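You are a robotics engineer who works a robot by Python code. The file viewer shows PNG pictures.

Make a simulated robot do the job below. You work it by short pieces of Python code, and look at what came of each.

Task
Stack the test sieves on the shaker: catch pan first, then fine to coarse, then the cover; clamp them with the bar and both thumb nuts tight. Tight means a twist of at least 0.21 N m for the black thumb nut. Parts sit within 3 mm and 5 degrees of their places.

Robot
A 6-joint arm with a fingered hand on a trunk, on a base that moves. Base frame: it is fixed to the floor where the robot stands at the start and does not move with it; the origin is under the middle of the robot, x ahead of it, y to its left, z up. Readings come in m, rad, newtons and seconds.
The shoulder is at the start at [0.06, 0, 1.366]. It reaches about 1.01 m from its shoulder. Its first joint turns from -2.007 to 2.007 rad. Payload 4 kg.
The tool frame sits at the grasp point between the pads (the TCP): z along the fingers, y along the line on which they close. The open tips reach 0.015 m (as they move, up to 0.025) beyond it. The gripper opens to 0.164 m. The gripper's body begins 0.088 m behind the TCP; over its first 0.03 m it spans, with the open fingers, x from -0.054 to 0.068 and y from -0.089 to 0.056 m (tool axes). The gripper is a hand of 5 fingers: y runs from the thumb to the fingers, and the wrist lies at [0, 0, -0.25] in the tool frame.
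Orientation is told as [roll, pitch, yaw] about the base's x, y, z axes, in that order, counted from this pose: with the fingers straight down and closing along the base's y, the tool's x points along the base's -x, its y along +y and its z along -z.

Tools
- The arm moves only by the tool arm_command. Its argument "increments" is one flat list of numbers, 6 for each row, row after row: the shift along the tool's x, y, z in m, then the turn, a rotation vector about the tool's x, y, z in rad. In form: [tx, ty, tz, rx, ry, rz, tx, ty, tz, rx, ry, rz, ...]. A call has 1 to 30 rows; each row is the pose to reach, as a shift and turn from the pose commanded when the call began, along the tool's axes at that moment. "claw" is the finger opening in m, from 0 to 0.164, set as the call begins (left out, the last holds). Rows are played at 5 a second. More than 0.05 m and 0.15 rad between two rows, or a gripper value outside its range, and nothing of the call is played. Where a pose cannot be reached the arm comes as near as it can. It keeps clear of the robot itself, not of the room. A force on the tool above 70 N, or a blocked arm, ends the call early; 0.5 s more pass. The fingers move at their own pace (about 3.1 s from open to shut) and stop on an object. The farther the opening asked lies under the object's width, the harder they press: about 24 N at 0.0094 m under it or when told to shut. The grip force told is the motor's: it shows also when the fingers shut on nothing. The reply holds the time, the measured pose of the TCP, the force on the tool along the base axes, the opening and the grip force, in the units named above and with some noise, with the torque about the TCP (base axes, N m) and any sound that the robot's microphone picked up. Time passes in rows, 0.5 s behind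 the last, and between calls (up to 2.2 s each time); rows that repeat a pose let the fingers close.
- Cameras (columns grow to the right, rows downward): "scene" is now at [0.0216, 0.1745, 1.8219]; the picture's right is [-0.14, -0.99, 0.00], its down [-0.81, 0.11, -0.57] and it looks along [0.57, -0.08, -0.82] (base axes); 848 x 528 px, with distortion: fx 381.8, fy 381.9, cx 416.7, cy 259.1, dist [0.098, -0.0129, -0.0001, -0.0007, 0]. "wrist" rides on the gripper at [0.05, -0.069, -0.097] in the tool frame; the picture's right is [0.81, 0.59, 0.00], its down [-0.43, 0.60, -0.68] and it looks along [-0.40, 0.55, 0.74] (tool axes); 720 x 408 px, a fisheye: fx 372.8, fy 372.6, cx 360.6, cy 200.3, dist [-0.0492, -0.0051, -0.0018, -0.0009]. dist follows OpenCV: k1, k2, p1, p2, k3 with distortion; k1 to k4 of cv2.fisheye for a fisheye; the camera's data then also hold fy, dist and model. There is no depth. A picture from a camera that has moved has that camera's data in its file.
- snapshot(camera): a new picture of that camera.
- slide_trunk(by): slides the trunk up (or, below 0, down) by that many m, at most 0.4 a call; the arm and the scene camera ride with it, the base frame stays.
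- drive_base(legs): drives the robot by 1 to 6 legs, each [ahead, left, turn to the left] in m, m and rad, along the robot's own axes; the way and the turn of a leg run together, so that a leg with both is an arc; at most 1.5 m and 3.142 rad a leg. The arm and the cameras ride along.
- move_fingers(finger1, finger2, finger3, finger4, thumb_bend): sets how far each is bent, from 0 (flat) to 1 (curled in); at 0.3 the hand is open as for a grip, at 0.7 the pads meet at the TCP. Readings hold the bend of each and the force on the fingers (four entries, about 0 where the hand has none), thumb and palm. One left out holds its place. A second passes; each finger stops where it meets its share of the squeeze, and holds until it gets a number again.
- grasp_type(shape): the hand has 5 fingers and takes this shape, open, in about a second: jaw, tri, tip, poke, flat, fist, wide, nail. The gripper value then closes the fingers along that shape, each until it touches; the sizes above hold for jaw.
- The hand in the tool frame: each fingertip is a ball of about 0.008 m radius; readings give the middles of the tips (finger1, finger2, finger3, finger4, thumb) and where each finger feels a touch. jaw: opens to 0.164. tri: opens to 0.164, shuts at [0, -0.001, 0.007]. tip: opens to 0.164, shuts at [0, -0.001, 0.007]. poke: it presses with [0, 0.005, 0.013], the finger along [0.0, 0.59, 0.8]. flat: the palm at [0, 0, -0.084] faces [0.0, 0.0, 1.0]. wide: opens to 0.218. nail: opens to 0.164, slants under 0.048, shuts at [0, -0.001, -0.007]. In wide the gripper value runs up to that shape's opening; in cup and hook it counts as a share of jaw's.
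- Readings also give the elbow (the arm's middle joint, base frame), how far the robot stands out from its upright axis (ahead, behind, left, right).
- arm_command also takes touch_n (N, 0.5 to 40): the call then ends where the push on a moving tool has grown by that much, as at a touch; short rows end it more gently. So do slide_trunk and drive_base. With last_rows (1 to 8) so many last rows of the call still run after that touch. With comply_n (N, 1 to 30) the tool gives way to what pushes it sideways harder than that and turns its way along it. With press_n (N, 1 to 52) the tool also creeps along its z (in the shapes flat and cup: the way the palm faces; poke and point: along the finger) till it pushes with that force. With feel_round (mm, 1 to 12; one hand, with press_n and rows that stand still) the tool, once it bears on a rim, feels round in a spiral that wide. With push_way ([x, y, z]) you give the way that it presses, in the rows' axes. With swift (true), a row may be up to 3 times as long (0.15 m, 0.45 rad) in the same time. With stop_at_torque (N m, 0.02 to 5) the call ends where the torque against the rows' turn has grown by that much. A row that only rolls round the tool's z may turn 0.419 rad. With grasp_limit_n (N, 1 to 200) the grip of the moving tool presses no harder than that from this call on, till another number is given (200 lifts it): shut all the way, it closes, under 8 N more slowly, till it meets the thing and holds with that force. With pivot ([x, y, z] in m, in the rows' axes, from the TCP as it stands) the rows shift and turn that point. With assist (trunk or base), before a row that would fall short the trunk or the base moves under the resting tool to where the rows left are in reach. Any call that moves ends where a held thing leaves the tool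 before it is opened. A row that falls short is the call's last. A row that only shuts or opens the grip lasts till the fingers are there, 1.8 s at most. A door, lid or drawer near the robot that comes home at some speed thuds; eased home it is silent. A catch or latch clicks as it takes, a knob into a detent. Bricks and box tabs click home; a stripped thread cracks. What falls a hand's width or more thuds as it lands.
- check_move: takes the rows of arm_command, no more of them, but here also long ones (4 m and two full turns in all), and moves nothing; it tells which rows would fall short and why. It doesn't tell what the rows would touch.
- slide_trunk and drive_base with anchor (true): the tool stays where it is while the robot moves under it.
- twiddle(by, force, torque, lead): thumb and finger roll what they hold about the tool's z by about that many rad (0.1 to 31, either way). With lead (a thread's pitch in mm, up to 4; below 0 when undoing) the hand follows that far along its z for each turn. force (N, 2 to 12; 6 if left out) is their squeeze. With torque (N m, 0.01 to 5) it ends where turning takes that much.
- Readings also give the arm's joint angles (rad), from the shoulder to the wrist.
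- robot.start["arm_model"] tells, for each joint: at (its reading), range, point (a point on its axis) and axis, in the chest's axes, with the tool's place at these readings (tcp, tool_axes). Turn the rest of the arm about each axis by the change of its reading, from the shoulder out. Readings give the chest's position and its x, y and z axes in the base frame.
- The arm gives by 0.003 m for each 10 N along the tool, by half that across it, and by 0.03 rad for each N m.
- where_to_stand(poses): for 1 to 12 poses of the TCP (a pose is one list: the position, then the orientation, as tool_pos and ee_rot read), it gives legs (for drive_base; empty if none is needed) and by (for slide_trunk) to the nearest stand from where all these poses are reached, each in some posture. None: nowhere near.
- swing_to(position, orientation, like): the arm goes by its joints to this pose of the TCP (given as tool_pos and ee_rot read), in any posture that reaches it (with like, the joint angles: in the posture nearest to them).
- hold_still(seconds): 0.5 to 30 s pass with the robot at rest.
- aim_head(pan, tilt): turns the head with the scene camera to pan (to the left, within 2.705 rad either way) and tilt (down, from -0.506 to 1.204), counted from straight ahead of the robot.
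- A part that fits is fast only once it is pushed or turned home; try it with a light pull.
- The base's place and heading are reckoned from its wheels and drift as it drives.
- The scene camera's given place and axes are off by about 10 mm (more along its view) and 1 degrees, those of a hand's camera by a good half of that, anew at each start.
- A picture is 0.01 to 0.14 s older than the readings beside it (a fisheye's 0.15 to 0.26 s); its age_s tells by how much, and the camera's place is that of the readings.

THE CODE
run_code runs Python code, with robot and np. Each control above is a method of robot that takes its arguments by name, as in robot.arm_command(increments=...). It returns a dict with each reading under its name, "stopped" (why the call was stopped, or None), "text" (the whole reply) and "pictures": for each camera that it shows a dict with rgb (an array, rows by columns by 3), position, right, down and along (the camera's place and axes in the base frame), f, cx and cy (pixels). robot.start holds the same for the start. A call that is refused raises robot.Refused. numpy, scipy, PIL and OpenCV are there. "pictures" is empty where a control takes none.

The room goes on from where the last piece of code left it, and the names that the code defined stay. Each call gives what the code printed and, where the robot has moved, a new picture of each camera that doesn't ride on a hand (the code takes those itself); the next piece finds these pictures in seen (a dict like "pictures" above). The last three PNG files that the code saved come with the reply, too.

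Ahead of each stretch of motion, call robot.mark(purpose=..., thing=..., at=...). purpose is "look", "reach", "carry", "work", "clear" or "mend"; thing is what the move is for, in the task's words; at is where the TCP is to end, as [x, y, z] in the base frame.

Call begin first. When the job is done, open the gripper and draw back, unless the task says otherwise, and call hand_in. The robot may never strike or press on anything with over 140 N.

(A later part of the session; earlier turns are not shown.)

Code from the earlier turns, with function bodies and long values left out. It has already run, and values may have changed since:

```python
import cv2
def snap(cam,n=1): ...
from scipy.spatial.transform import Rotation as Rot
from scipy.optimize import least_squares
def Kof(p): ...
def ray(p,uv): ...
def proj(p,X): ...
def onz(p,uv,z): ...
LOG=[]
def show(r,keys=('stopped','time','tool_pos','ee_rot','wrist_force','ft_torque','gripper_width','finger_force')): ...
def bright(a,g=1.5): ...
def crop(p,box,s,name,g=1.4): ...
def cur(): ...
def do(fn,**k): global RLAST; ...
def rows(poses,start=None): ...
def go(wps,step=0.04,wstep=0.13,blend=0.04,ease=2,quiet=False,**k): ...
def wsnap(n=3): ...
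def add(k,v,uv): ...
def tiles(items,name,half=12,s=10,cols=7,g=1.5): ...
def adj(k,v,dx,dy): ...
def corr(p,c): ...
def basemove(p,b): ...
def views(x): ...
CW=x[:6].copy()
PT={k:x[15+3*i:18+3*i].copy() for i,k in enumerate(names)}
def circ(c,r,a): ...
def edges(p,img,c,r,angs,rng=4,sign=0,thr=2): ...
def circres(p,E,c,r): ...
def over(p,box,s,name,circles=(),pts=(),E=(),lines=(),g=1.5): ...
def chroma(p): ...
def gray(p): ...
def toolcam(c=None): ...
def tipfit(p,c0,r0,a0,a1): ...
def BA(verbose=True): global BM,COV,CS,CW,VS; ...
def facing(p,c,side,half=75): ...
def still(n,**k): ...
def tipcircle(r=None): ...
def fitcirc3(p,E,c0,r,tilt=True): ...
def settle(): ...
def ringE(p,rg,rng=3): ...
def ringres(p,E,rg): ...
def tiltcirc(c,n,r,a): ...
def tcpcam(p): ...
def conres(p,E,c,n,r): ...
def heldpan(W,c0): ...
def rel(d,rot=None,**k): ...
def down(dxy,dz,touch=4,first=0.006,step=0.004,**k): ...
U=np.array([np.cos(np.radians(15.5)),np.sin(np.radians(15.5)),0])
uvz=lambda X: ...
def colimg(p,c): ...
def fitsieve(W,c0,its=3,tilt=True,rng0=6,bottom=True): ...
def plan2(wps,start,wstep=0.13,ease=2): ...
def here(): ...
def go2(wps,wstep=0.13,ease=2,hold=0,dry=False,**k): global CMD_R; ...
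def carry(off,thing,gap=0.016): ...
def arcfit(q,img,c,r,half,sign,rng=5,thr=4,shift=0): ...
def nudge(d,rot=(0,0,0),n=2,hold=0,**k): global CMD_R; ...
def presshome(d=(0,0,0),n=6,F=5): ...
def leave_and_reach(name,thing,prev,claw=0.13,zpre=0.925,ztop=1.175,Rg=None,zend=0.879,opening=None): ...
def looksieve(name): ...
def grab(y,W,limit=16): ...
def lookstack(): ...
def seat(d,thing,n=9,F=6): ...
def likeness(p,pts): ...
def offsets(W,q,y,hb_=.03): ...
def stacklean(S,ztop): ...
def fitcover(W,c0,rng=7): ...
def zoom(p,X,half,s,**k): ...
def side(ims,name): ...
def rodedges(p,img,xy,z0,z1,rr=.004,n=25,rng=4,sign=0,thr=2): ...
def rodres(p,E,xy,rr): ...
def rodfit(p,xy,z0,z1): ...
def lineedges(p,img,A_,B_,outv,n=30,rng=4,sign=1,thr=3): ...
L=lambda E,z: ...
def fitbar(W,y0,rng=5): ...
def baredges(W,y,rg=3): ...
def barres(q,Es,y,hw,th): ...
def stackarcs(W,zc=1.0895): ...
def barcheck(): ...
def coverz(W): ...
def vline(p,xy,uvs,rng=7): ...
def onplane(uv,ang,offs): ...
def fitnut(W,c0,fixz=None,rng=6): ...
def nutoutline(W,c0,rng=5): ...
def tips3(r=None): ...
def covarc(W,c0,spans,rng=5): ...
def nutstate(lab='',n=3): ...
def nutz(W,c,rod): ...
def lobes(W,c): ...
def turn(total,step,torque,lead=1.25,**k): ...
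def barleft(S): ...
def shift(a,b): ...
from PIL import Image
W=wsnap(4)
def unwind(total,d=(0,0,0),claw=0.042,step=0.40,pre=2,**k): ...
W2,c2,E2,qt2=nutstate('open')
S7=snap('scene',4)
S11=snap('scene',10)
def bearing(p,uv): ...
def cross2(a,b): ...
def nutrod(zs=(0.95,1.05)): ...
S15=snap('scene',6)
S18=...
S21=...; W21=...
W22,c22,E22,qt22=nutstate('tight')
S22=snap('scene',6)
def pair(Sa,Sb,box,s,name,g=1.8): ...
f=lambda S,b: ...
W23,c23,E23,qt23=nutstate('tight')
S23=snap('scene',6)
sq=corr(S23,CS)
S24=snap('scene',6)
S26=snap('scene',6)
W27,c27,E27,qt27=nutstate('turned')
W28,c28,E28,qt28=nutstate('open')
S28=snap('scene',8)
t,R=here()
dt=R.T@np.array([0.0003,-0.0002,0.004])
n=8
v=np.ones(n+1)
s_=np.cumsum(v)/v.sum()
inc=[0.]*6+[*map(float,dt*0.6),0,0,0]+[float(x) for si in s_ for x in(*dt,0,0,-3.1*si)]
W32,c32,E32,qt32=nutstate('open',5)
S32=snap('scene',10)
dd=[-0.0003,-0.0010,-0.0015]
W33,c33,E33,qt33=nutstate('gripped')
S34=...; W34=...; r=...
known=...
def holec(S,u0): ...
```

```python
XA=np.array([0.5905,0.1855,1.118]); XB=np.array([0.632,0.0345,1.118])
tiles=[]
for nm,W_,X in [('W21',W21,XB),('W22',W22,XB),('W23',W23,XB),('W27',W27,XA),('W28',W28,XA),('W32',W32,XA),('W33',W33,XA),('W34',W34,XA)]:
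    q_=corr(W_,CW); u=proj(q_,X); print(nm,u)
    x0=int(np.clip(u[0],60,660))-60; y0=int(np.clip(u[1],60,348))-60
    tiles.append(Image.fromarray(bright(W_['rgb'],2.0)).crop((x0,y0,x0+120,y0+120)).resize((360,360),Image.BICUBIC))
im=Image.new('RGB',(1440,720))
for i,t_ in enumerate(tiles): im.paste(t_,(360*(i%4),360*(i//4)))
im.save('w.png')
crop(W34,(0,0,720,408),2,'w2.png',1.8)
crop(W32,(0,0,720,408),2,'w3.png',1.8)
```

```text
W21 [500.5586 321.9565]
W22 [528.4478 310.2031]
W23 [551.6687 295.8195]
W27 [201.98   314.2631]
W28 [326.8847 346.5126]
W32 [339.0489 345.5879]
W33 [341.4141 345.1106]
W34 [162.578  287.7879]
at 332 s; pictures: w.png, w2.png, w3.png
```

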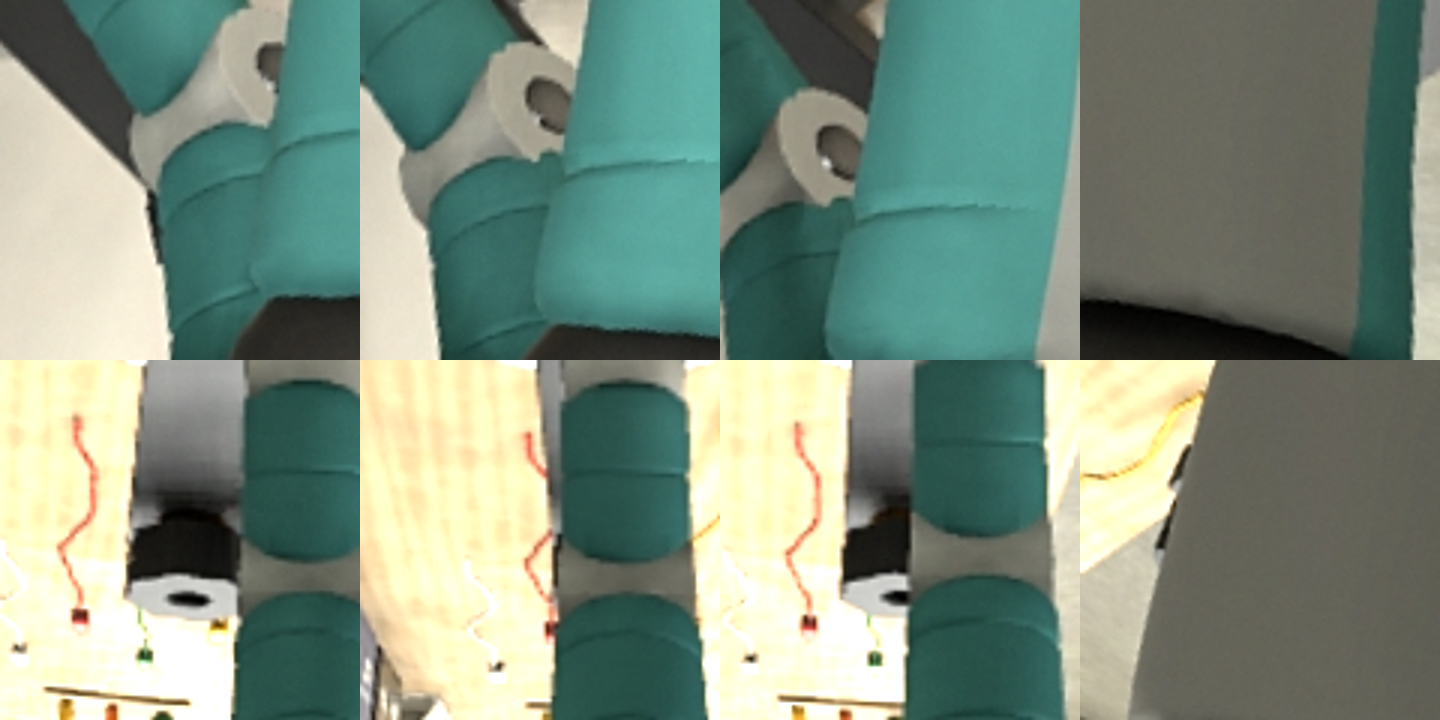

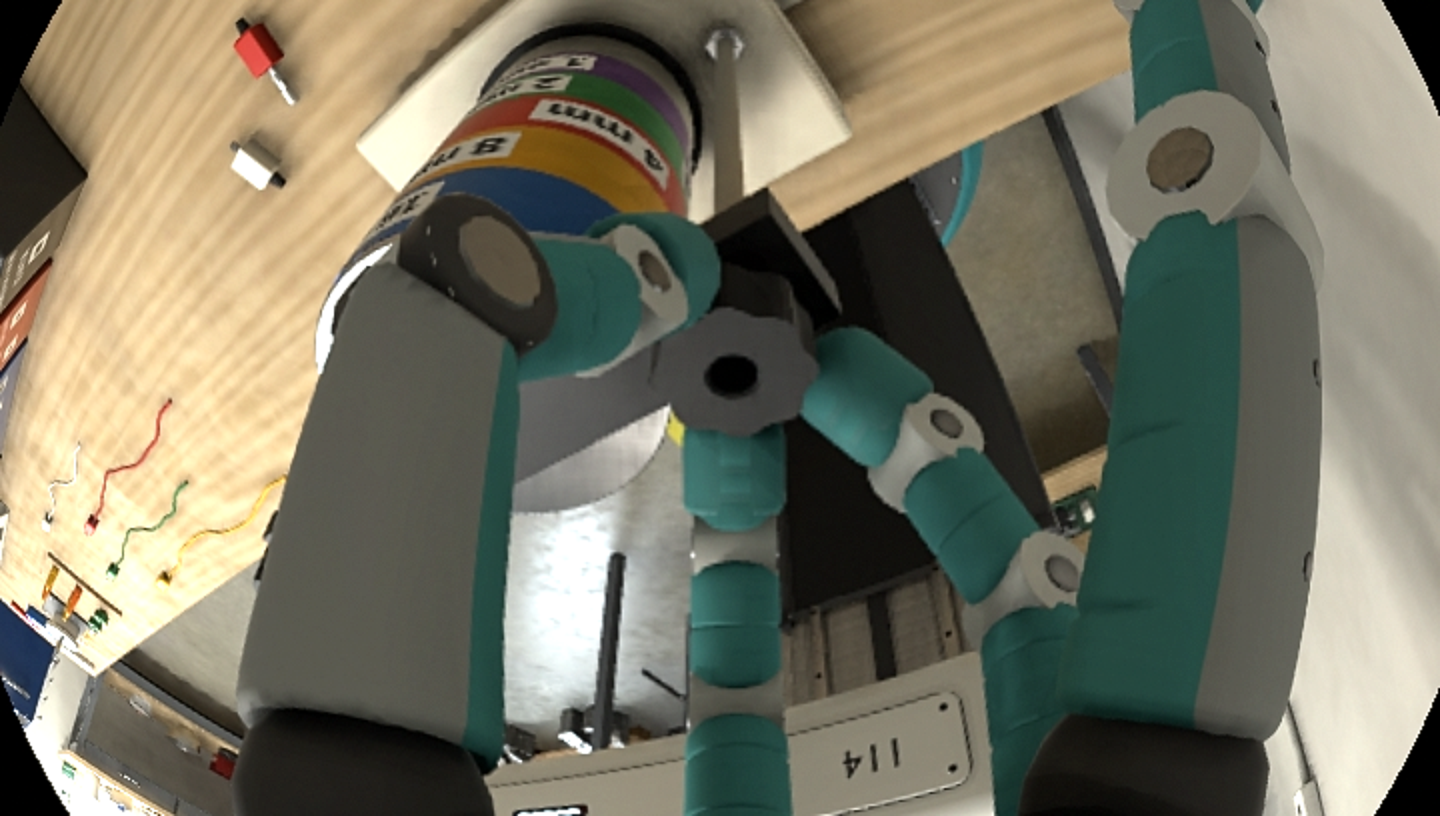

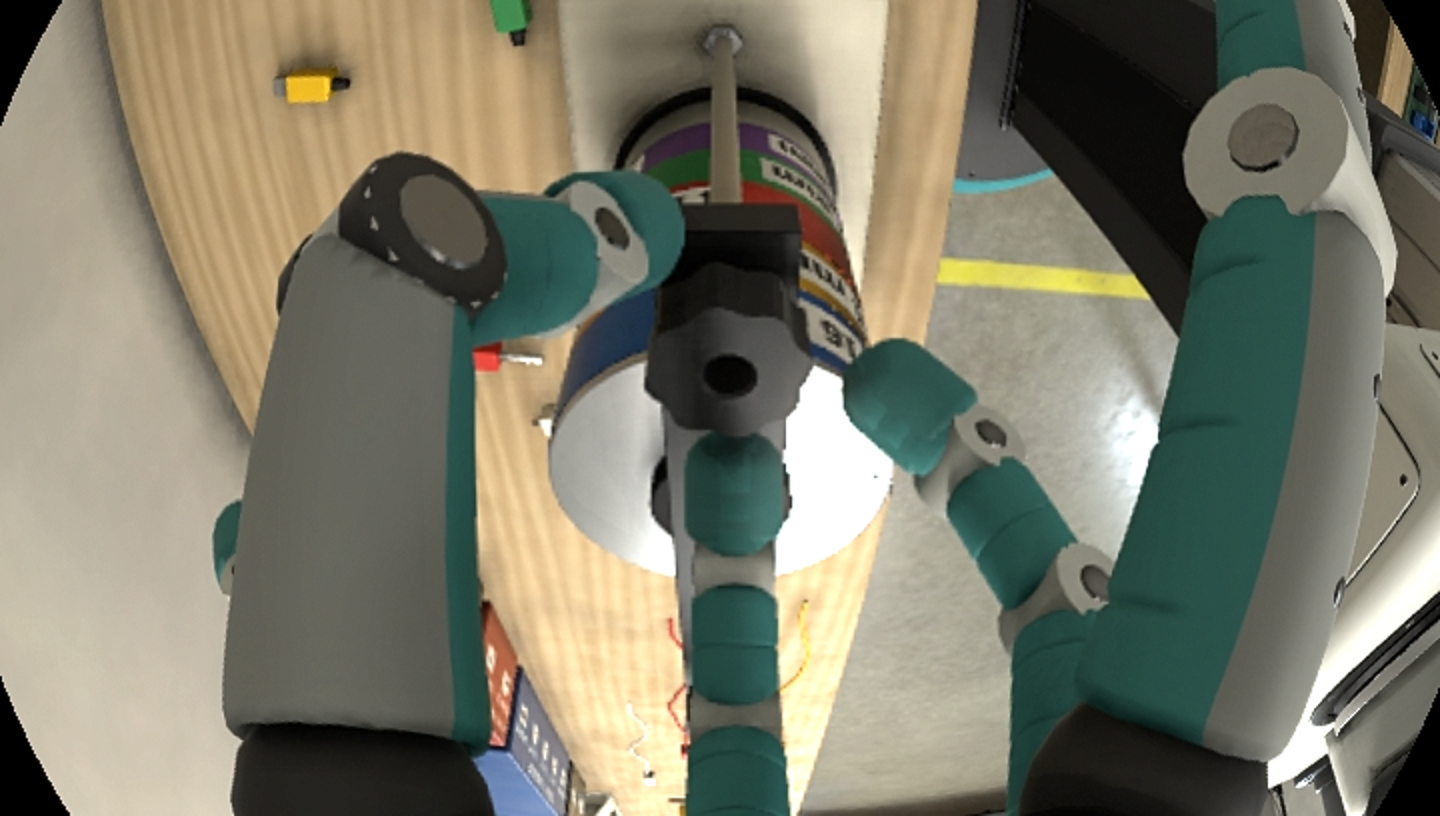

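```python
def big(W_,u,h,s,g): return Image.fromarray(np.clip(255*(W_['rgb']/255.)**(1/g),0,255).astype(np.uint8)).crop((int(u[0])-h,int(u[1])-h,int(u[0])+h,int(u[1])+h)).resize((2*h*s,2*h*s),Image.BICUBIC)
im=Image.new('RGB',(1440,720)); im.paste(big(W28,(328,352),30,12,2.0),(0,0)); im.paste(big(W33,(338,352),30,12,2.0),(720,0)); im.save('w.png')
names=[k for k,v in globals().items() if isinstance(v,dict) and 'rgb' in v and v['rgb'].shape[0]==408 and k[0]=='W']
print(names)
for k in names:
    try:
        W_=globals()[k]; q_=corr(W_,CW); o=np.array(q_['position'])
        for nm in('nutA','nutB'):
            X=PT[nm]-[0,0,.015]; u=proj(q_,X); d=X-o; el=np.degrees(np.arctan2(-d[2],np.hypot(*d[:2])))
            if 0<u[0]<720 and 0<u[1]<408 and el<45 and d@q_['along']>0: print(k,W_.get('st',{}).get('time'),nm,u.round(),round(el),round(np.linalg.norm(d),2))
    except Exception as e: pass
```

```text
['W0', 'W1', 'W2', 'W3', 'W3b', 'W4', 'W5', 'W6', 'W7', 'W8', 'W9', 'W10', 'W11', 'W12', 'W13', 'W14', 'W15', 'W16', 'W17', 'W18', 'W19', 'W20', 'Wg', 'W21', 'W22', 'W23', 'W24', 'W25', 'W26', 'W27', 'W28', 'W29', 'W', 'W30', 'W31', 'W32', 'W33', 'W34', 'W35', 'W36', 'W37', 'W38', 'W39', 'W40', 'W41', 'W42', 'W43', 'W_']
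W3b 9.8 nutA [594. 269.] 27 0.45
W3b 9.8 nutB [394. 240.] 41 0.32
W4 236.3 nutA [644.  47.] 45 0.54
W7 25.1 nutA [422. 376.] 19 0.52
W7 25.1 nutB [235. 356.] 21 0.48
W8 247.7 nutB [ 1. 75.] 32 0.28
Wg 140.8 nutA [629. 155.] 38 0.19
Wg 140.8 nutB [416. 376.] 20 0.34
W21 288.6 nutA [672.  66.] 40 0.59
W21 288.6 nutB [596. 191.] 37 0.63
W22 291.3 nutA [679.  28.] 41 0.58
W22 291.3 nutB [622. 164.] 37 0.62
W23 293.6 nutB [639. 138.] 38 0.61
W30 320.2 nutA [601. 146.] 42 0.56
W30 320.2 nutB [451. 211.] 44 0.54
W31 320.7 nutA [602. 145.] 42 0.56
W31 320.7 nutB [451. 210.] 44 0.54
W41 220.4 nutA [452. 234.] 40 0.59
W41 220.4 nutB [292. 212.] 44 0.54
W42 221.3 nutA [452. 234.] 40 0.59
W42 221.3 nutB [292. 211.] 44 0.54
at 332 s; pictures: w.png
```

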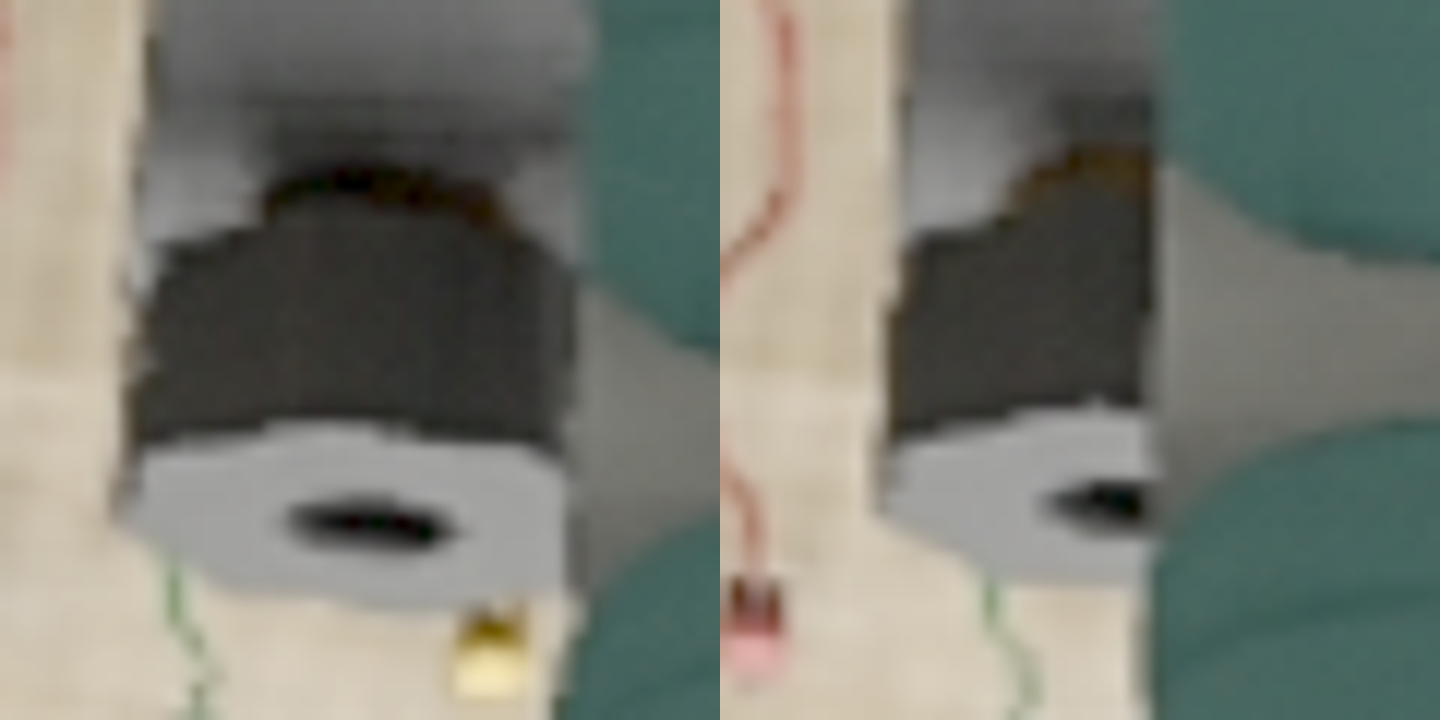

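```python
def relpose(Wa,Wb,dbg=False):
    qa=corr(Wa,CW); qb=corr(Wb,CW)
    Ga=cv2.equalizeHist(cv2.cvtColor(Wa['rgb'],cv2.COLOR_RGB2GRAY)); 
    Ga=gray(Wa).astype(np.float32); Gb=gray(Wb).astype(np.float32)
    def nrm(G):
        m=cv2.GaussianBlur(G,(0,0),6); sd=np.sqrt(cv2.GaussianBlur((G-m)**2,(0,0),6))+4; return np.clip(128+45*(G-m)/sd,0,255).astype(np.uint8)
    A_,B_=nrm(Ga),nrm(Gb)
    hsv=cv2.cvtColor(Wa['rgb'],cv2.COLOR_RGB2HSV)
    pts=cv2.goodFeaturesToTrack(cv2.cvtColor(Wa['rgb'],cv2.COLOR_RGB2GRAY),600,0.01,4).reshape(-1,2)
    o=np.array(qa['position']); P3=[];P2=[]
    for u in pts:
        d=ray(qa,u)
        if d[2]>-0.2: continue
        X=None
        # stack cylinder
        c=np.array([0.6125,0.109]); a=d[:2]@d[:2]; b=(o[:2]-c)@d[:2]; cc=(o[:2]-c)@(o[:2]-c)-0.05**2; D=b*b-a*cc
        if D>0:
            s=(-b-np.sqrt(D))/a; Y=o+s*d
            if 0.9<Y[2]<1.08 and D>0.15*a*0.05**2: X=Y
            elif Y[2]>0.9: continue
        if X is None:
            Y=onz(qa,u,0.896); w=uvz(Y)
            if 0.54<w[0]<0.695 and -0.165<w[1]<0.055: X=Y
            else:
                Y=onz(qa,u,0.852); w=uvz(Y)
                if 0.49<w[0]<1.03 and -0.44<w[1]<0.9: X=Y
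        if X is not None: P3.append(X); P2.append(u)
    P3=np.array(P3); P2=np.array(P2,np.float32); g=proj(qb,P3).astype(np.float32)
    p2,st,_=cv2.calcOpticalFlowPyrLK(A_,B_,P2,g.copy(),winSize=(13,13),maxLevel=2,flags=cv2.OPTFLOW_USE_INITIAL_FLOW)
    pb,st2,_=cv2.calcOpticalFlowPyrLK(B_,A_,p2,P2.copy(),winSize=(13,13),maxLevel=1,flags=cv2.OPTFLOW_USE_INITIAL_FLOW)
    ok=(st.ravel()>0)&(np.linalg.norm(pb-P2,axis=1)<0.4); P3,p2,P2=P3[ok],p2[ok],P2[ok]
    def cam(x):
        q=dict(qb); Q=Rot.from_rotvec(x[3:]).as_matrix(); q['position']=np.array(qb['position'])+x[:3]
        for k in('right','down','along'): q[k]=Q@np.array(qb[k])
        return q
    fr=least_squares(lambda x:(proj(cam(x),P3)-p2).ravel(),np.zeros(6),loss='cauchy',f_scale=.25,x_scale=.001)
    e=np.linalg.norm(fr.fun.reshape(-1,2),axis=1); J=fr.jac; sd=np.sqrt(np.diag(np.linalg.inv(J.T@J)))*0.25
    print('n',len(P3),'inl',(e<0.6).sum(),'med',np.median(e).round(2),'x',fr.x.round(4),'sd',sd[:3].round(4))
    return qa,cam(fr.x)
def holepx(W_):
    c,rh,E,qt=nutoutline(W_,np.array([-0.001,0.002,0.0036]),8); return proj(qt,c)
def zaxis(q,u,xy):
    d=ray(q,u); o=np.array(q['position']); s=((xy-o[:2])@d[:2])/(d[:2]@d[:2]); return o+s*d
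print(W['st']['time'])
for Wa,Wb in [(W,W34),(W2,W28),(W28,W32),(W28,W33)]:
    qa,qb=relpose(Wa,Wb); ua,ub=holepx(Wa),holepx(Wb); Xa=onz(qa,ua,1.134); Xb=zaxis(qb,ub,Xa[:2]); print(Wa['st']['time'],Wb['st']['time'],Xa,Xb,'dz mm',round((Xb[2]-Xa[2])*1e3,2))
```

```text
225.1
n 104 inl 69 med 0.34 x [ 0.0014  0.004  -0.001   0.0023  0.      0.0536] sd [0.0002 0.0001 0.0002]
225.1 332.0 [0.632  0.0334 1.134 ] [0.632  0.0335 1.131 ] dz mm -2.98
n 56 inl 5 med 3.1 x [ 0.      0.0144 -0.0055 -0.0349 -0.0147  0.071 ] sd [0.0006 0.0007 0.0005]
231.0 314.5 [0.6322 0.0318 1.134 ] [0.6326 0.0321 1.138 ] dz mm 3.99
n 58 inl 18 med 2.29 x [ 0.004   0.0021 -0.0015  0.0014  0.0058  0.0518] sd [0.0003 0.0003 0.0004]
314.5 324.6 [0.6312 0.0325 1.134 ] [0.6319 0.0328 1.1321] dz mm -1.92
n 51 inl 24 med 0.61 x [-0.0026  0.0022 -0.0007 -0.0044 -0.0043  0.002 ] sd [0.0004 0.0006 0.0003]
314.5 326.4 [0.6312 0.0325 1.134 ] [0.6307 0.0323 1.1339] dz mm -0.07
at 332 s; pictures: none, as the robot has not moved
```

```python
robot.mark(purpose="reach",thing="first thumb nut (wind the wrist back for a new grip)",at=[0.631,0.034,1.135])
t,R=here(); dt=R.T@np.array([0.0,0.0002,0.0])
n=14; v=np.ones(n+1); v[0]=.5; v[-1]=.5; s_=np.cumsum(v)/v.sum()
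inc=[0.]*12+[float(x) for si in s_ for x in(*(dt*si),0,0,-5.7*si)]
r=do('arm_command',increments=inc+inc[-6:],claw=0.042); show(r)
W44,c44,E44,qt44=nutstate('open',8); print(lobes(W44,c44)); S44=snap('scene',12)
ref=shift(f(S7,(425,330,470,358)),f(S44,(425,330,470,358))); print('B',holec(S44,(510,247))-ref,'A',holec(S44,(431.3,267))-ref)
crop(W44,(200,40,480,408),3,'w.png',2.0)
pair(S32,S44,(410,230,530,340),6,'s.png',2.0)
```

```text
{'stopped': None, 'time': 337.9, 'tool_pos': [0.6305, 0.035, 1.1343], 'ee_rot': [-0.001, 0.0, 1.255], 'wrist_force': [0.0, 0.0, -0.4], 'ft_torque': [0.02, -0.02, 0.02], 'gripper_width': 0.0419, 'finger_force': 0.1}
   ["joints allow a turn about the tool's z of: [5.934, 0.0]"]
open tcp [0.6302 0.0343 1.1345] [-0.0028 -0.0003  1.2557] nut [ 0.0003 -0.0006  0.0036] 0.005
(np.float64(-0.081), np.float64(0.0008))
B [509.5741 248.37  ] A [431.3387 267.4627]
at 338 s; pictures: scene, w.png, s.png
```

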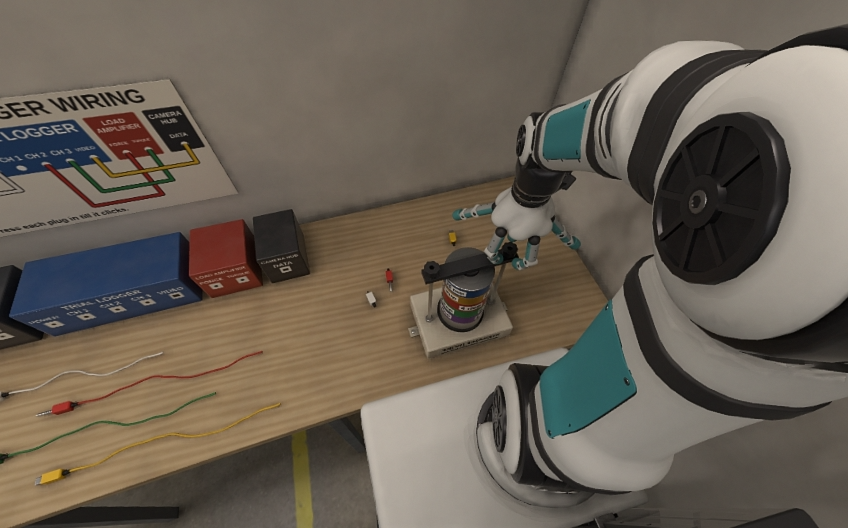

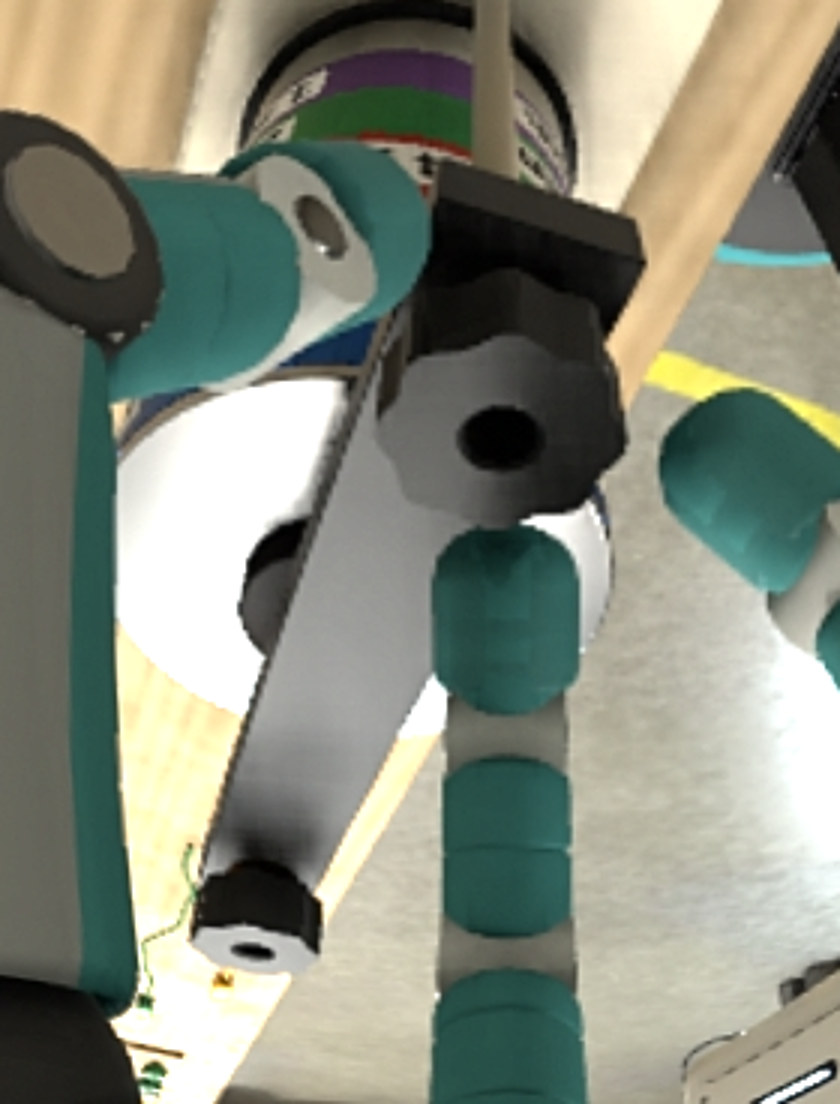

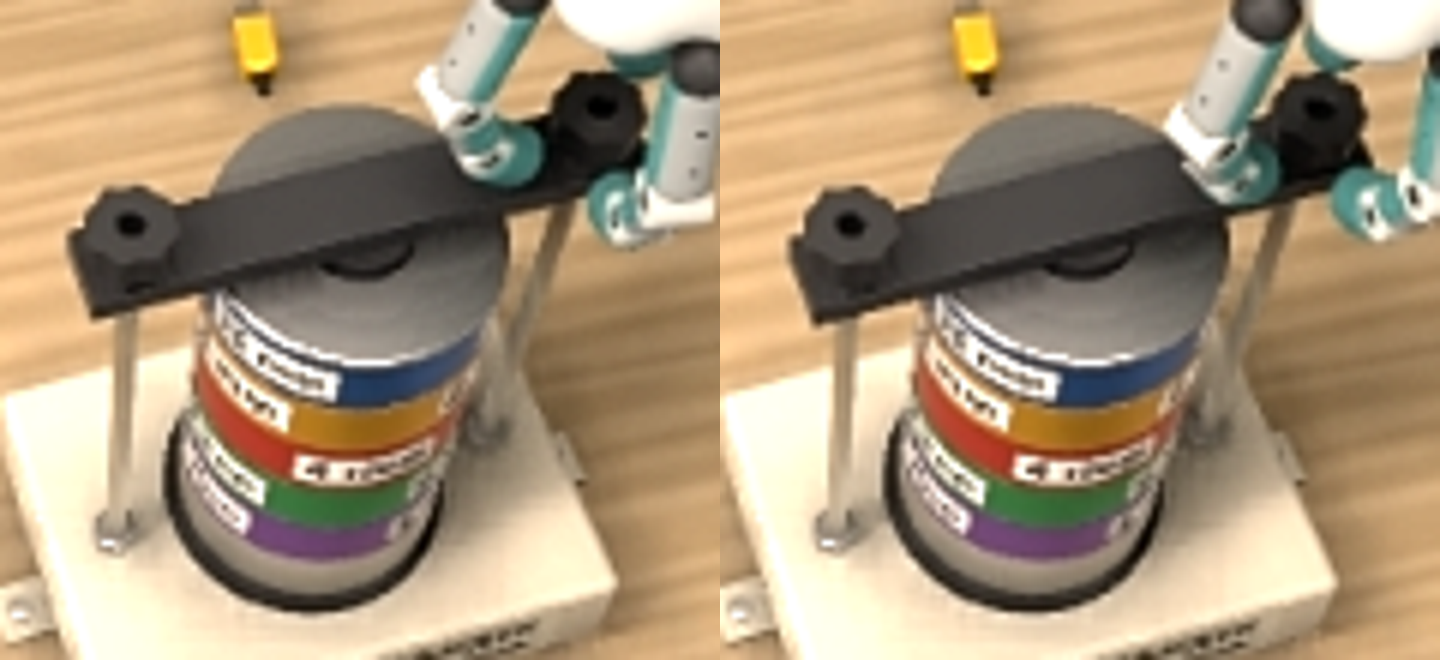

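```python
im=Image.new('RGB',(1440,720)); im.paste(big(W28,(328,348),30,12,2.0),(0,0)); im.paste(big(W44,(286,342),30,12,2.0),(720,0)); im.save('w.png')
print(W2['st']['time'],W2['st']['tool_pos'],W2['st']['ee_rot'])
pair(W2,W44,(235,70,445,400),3,'w2.png',1.8)
```

```text
231.0 [0.6304, 0.0357, 1.1343] [-0.013, -0.005, 1.209]
at 338 s; pictures: w.png, w2.png
```

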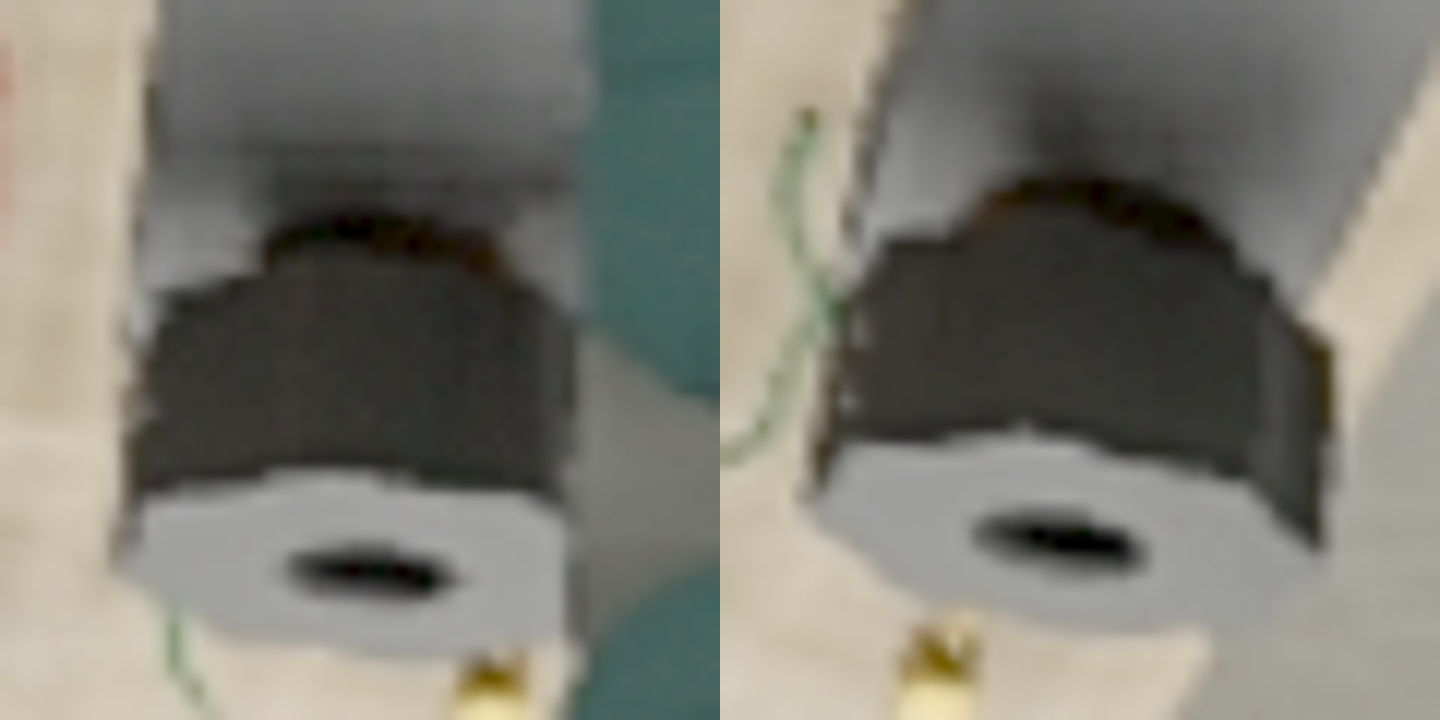

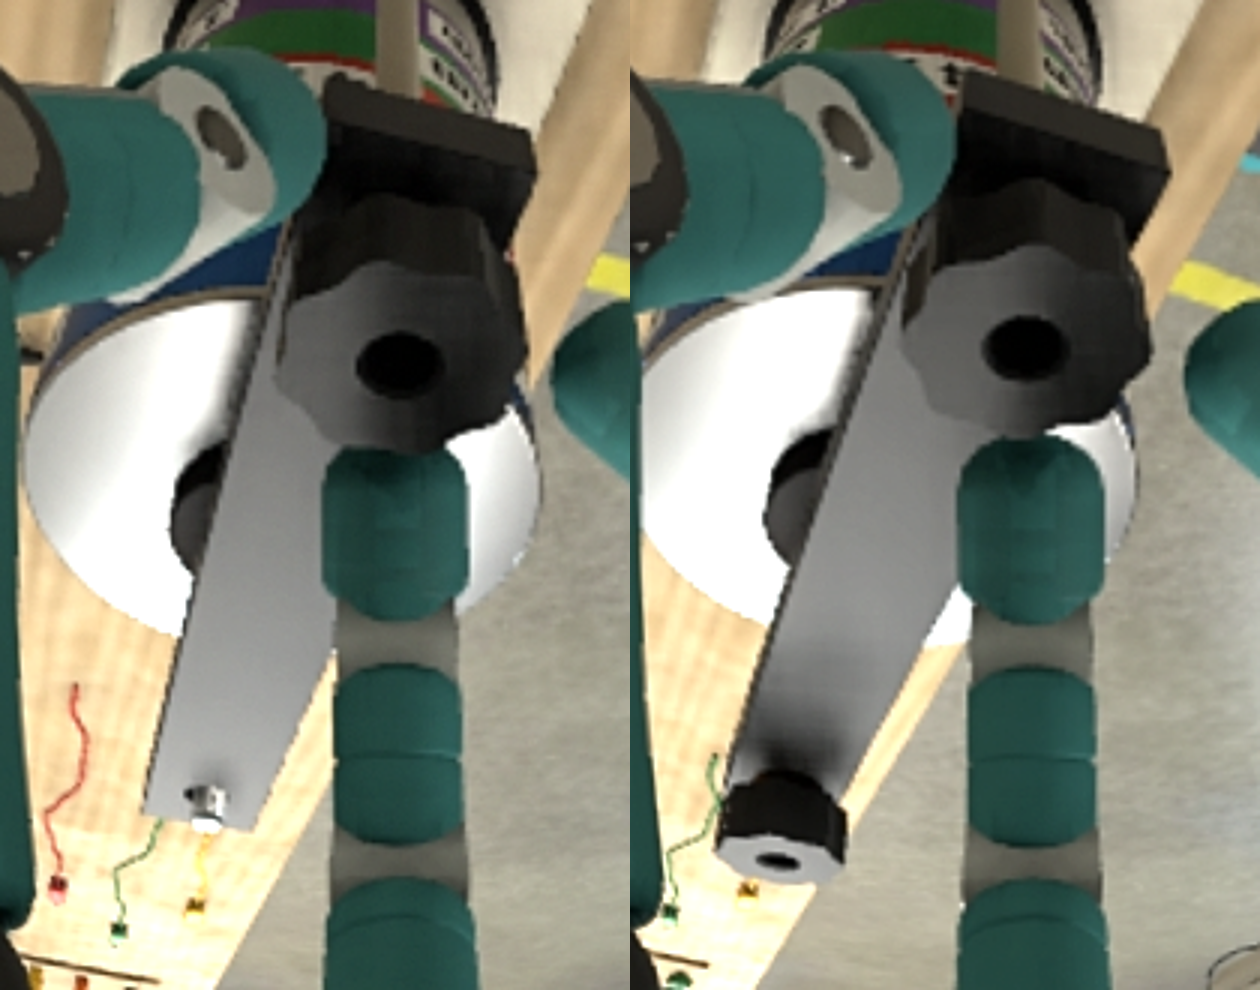

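```python
def nrm(G):
    m=cv2.GaussianBlur(G,(0,0),6); sd=np.sqrt(cv2.GaussianBlur((G-m)**2,(0,0),6))+4; return np.clip(128+45*(G-m)/sd,0,255).astype(np.uint8)
def rotcam(q,ang,piv):
    q=dict(q); Q=Rot.from_rotvec([0,0,ang]).as_matrix(); q['position']=piv+Q@(np.array(q['position'])-piv)
    for k in('right','down','along'): q[k]=Q@np.array(q[k])
    return q
def relpose2(qa,Wa,qb,Wb):
    A_,B_=nrm(gray(Wa).astype(np.float32)),nrm(gray(Wb).astype(np.float32))
    pts=cv2.goodFeaturesToTrack(cv2.cvtColor(Wa['rgb'],cv2.COLOR_RGB2GRAY),900,0.005,3).reshape(-1,2)
    o=np.array(qa['position']); P3=[];P2=[]
    for u in pts:
        d=ray(qa,u)
        if d[2]>-0.2: continue
        X=None; c=np.array([0.6125,0.109]); a=d[:2]@d[:2]; b=(o[:2]-c)@d[:2]; cc=(o[:2]-c)@(o[:2]-c)-0.05**2; D=b*b-a*cc
        if D>0:
            s=(-b-np.sqrt(D))/a; Y=o+s*d
            if 0.9<Y[2]<1.08 and D>0.1*a*0.05**2: X=Y
            elif Y[2]>0.9 and (o+(-b+np.sqrt(D))/a*d)[2]<1.09: continue
        if X is None:
            Y=onz(qa,u,0.896); w=uvz(Y)
            if 0.54<w[0]<0.695 and -0.165<w[1]<0.055: X=Y
            else:
                Y=onz(qa,u,0.852); w=uvz(Y)
                if 0.49<w[0]<1.03 and -0.44<w[1]<1.2: X=Y
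        if X is not None: P3.append(X); P2.append(u)
    P30=np.array(P3); P20=np.array(P2,np.float32)
    def cam(x):
        q=dict(qb); Q=Rot.from_rotvec(x[3:]).as_matrix(); q['position']=np.array(qb['position'])+x[:3]
        for k in('right','down','along'): q[k]=Q@np.array(qb[k])
        return q
    x=np.zeros(6)
    for it in range(3):
        g=proj(cam(x),P30).astype(np.float32)
        p2,st,_=cv2.calcOpticalFlowPyrLK(A_,B_,P20,g.copy(),winSize=(11,11),maxLevel=1 if it==0 else 0,flags=cv2.OPTFLOW_USE_INITIAL_FLOW)
        pb,st2,_=cv2.calcOpticalFlowPyrLK(B_,A_,p2,P20.copy(),winSize=(11,11),maxLevel=0,flags=cv2.OPTFLOW_USE_INITIAL_FLOW)
        ok=(st.ravel()>0)&(np.linalg.norm(pb-P20,axis=1)<0.4)&(np.linalg.norm(p2-P20,axis=1)>1.5)
        fr=least_squares(lambda x:(proj(cam(x),P30[ok])-p2[ok]).ravel(),x,loss='cauchy',f_scale=.3,x_scale=.001); x=fr.x
    e=np.linalg.norm(fr.fun.reshape(-1,2),axis=1); print('n',ok.sum(),'inl',(e<0.6).sum(),'med',np.median(e).round(2),x.round(4)); return cam(x),P20[ok][e<.6]
qa=corr(W44,CW); qb0=rotcam(corr(W2,CW),-0.06,np.array([0.631,0.034,1.134]))
qb,inl=relpose2(qa,W44,qb0,W2)
im=Image.new('RGB',(1440,720)); im.paste(big(W2,(304,338),20,18,1.6),(0,0)); im.paste(big(W44,(286,345),20,18,2.0),(720,0)); im.save('w.png')
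uA=np.array([286-30+(1060-720)/12-.5,342-30+541/12-.5]); XA_=zaxis(qa,uA,np.array([0.5895,0.1862])); print('A top',XA_)
uB=holepx(W44); print('B top',zaxis(qa,uB,np.array([0.6322,0.0341])), 'B in W2',zaxis(qb,holepx(W2),np.array([0.6322,0.0341])))
for z in (1.108,1.112,1.116,1.12,1.124): print(z,(proj(qb,np.array([XA_[0],XA_[1],z]))+.5-[284,318])*18)
```

```text
n 65 inl 32 med 0.64 [ 0.001   0.0029  0.0009 -0.0008 -0.0014  0.032 ]
A top [0.5883 0.1857 1.132 ]
B top [0.6311 0.0332 1.1317] B in W2 [0.6308 0.0332 1.1347]
1.108 [380.4784 218.401 ]
1.112 [371.4427 305.4407]
1.116 [362.4068 393.5178]
1.12 [353.3775 482.6123]
1.124 [344.3619 572.7015]
at 338 s; pictures: w.png
```

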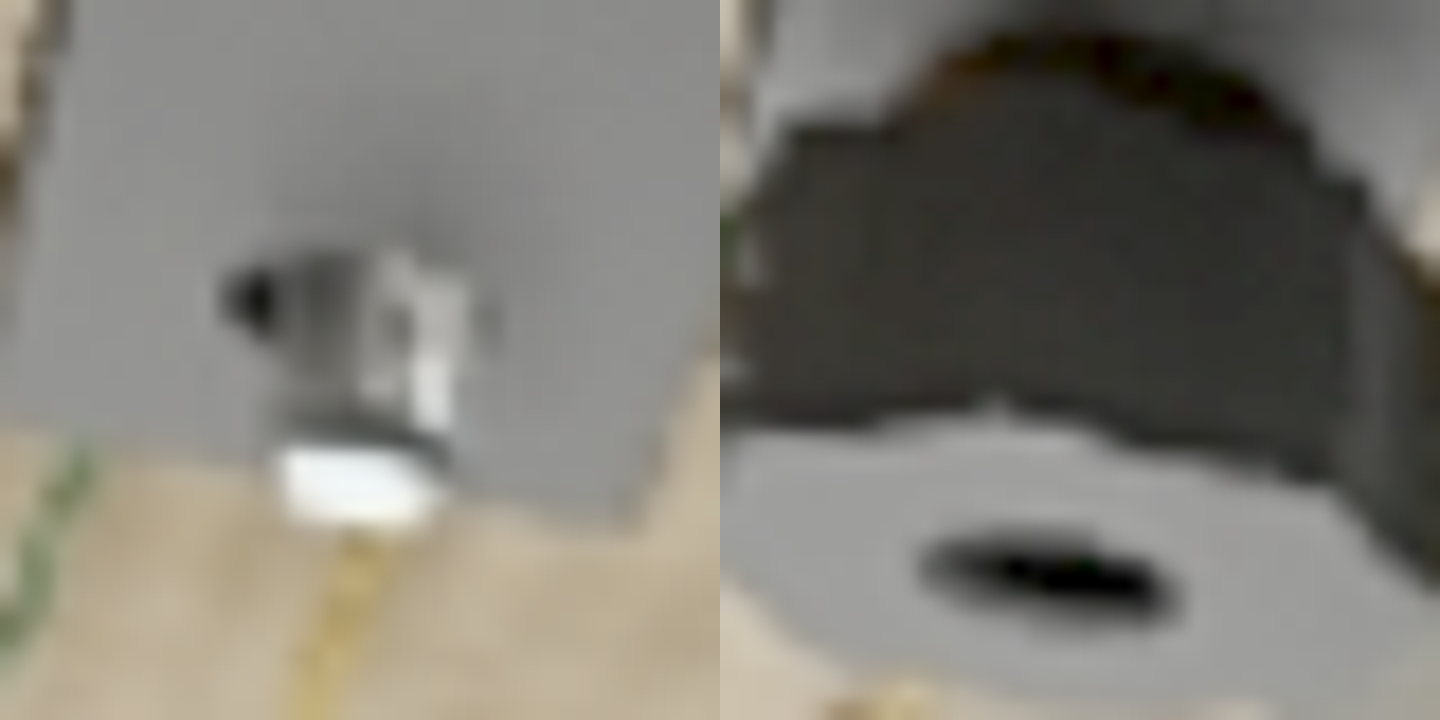

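```python
robot.mark(purpose="work",thing="first thumb nut (run it down to the bar)",at=[0.631,0.034,1.133])
dd=[0,-0.0007,0.0007]
r=do('arm_command',increments=([x*0.6 for x in dd]+[0,0,0])+(dd+[0,0,0])*3,claw=0.012,grasp_limit_n=12); show(r); print(r['finger forces'])
if r['finger_force']<7:
    r=still(1); show(r); print(r['finger forces'])
W45,c45,E45,qt45=nutstate('gripped'); print(lobes(W45,c45),r['fingertips'])
if r['finger_force']>7:
    r=turn(5.6,0.2,0.13,lead=1.25)
    W46,c46,E46,qt46=nutstate('turned'); print(lobes(W46,c46),r['fingertips']); S46=snap('scene',8)
    pair(W45,W46,(270,40,480,270),3,'w.png',2.0)
    pair(S44,S46,(410,230,530,340),6,'s.png',2.0)
    for nm,b in [('nutA',(422,258,442,274)),('bar left',(420,272,445,286)),('shaker',(420,325,460,355))]:
        print(nm,shift(f(S44,b),f(S46,b)))
```

```text
{'stopped': None, 'time': 339.8, 'tool_pos': [0.6326, 0.0353, 1.1341], 'ee_rot': [-0.003, 0.001, 1.253], 'wrist_force': [-0.5, -1.2, -0.7], 'ft_torque': [0.01, 0.0, -0.03], 'gripper_width': 0.0277, 'finger_force': 12.2}
   ['mean force: [-0.24, -0.66, -0.28]', 'touch: [-, [0.0078, 0.0107, 0.0061], [-0.0096, 0.0119, 0.0051], -, [-0.0016, -0.0148, 0.0059]]', "joints allow a turn about the tool's z of: [5.934, 0.0]"]
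[0.1, 5.7, 5.4, 0.0, 9.5, 0.0]
gripped tcp [0.631  0.0329 1.1336] [-0.0008  0.0011  1.2539] nut [-0.0007  0.0007  0.0036] 0.0051
(np.float64(-0.077), np.float64(0.00074)) [[0.0917, -0.0305, 0.0037], [0.0114, 0.0157, 0.0061], [-0.0119, 0.0169, 0.0062], [-0.0922, -0.03, 0.0044], [0.0004, -0.0202, 0.0058]]
{'stopped': 'stopped in row 5: the torque grew by the amount asked; the commanded pose is now the measured one', 'time': 341.3, 'tool_pos': [0.6322, 0.0341, 1.1342], 'ee_rot': [0.0, 0.001, 0.655], 'wrist_force': [-0.4, -0.8, -0.1], 'ft_torque': [0.01, -0.02, 0.24], 'gripper_width': 0.0267, 'finger_force': 12.5}
   ['touch: [-, [0.0113, 0.0104, 0.0062], [-0.0086, 0.0129, 0.0063], -, [0.001, -0.0129, 0.005]]', "joints allow a turn about the tool's z of: [5.236, -0.698]", 'stopped in row 5: the torque grew by the amount asked; the commanded pose is now the measured one']
turned 0.599 [0.0, 8.2, 7.2, 0.1, 10.3, 0.0]
turned tcp [0.6322 0.0325 1.1347] [-0.0018  0.001   0.6559] nut [0.0007 0.0018 0.0036] 0.0048
(np.float64(0.216), np.float64(0.00076)) [[0.0888, -0.0287, 0.0047], [0.0148, 0.0125, 0.0067], [-0.0111, 0.0169, 0.0062], [-0.0887, -0.0289, 0.0053], [-0.0001, -0.0187, 0.0054]]
nutA [-0.0742  0.0637]
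bar left [-0.0318  0.1197]
shaker [-0.0135  0.0014]
at 341 s; pictures: scene, w.png, s.png
```

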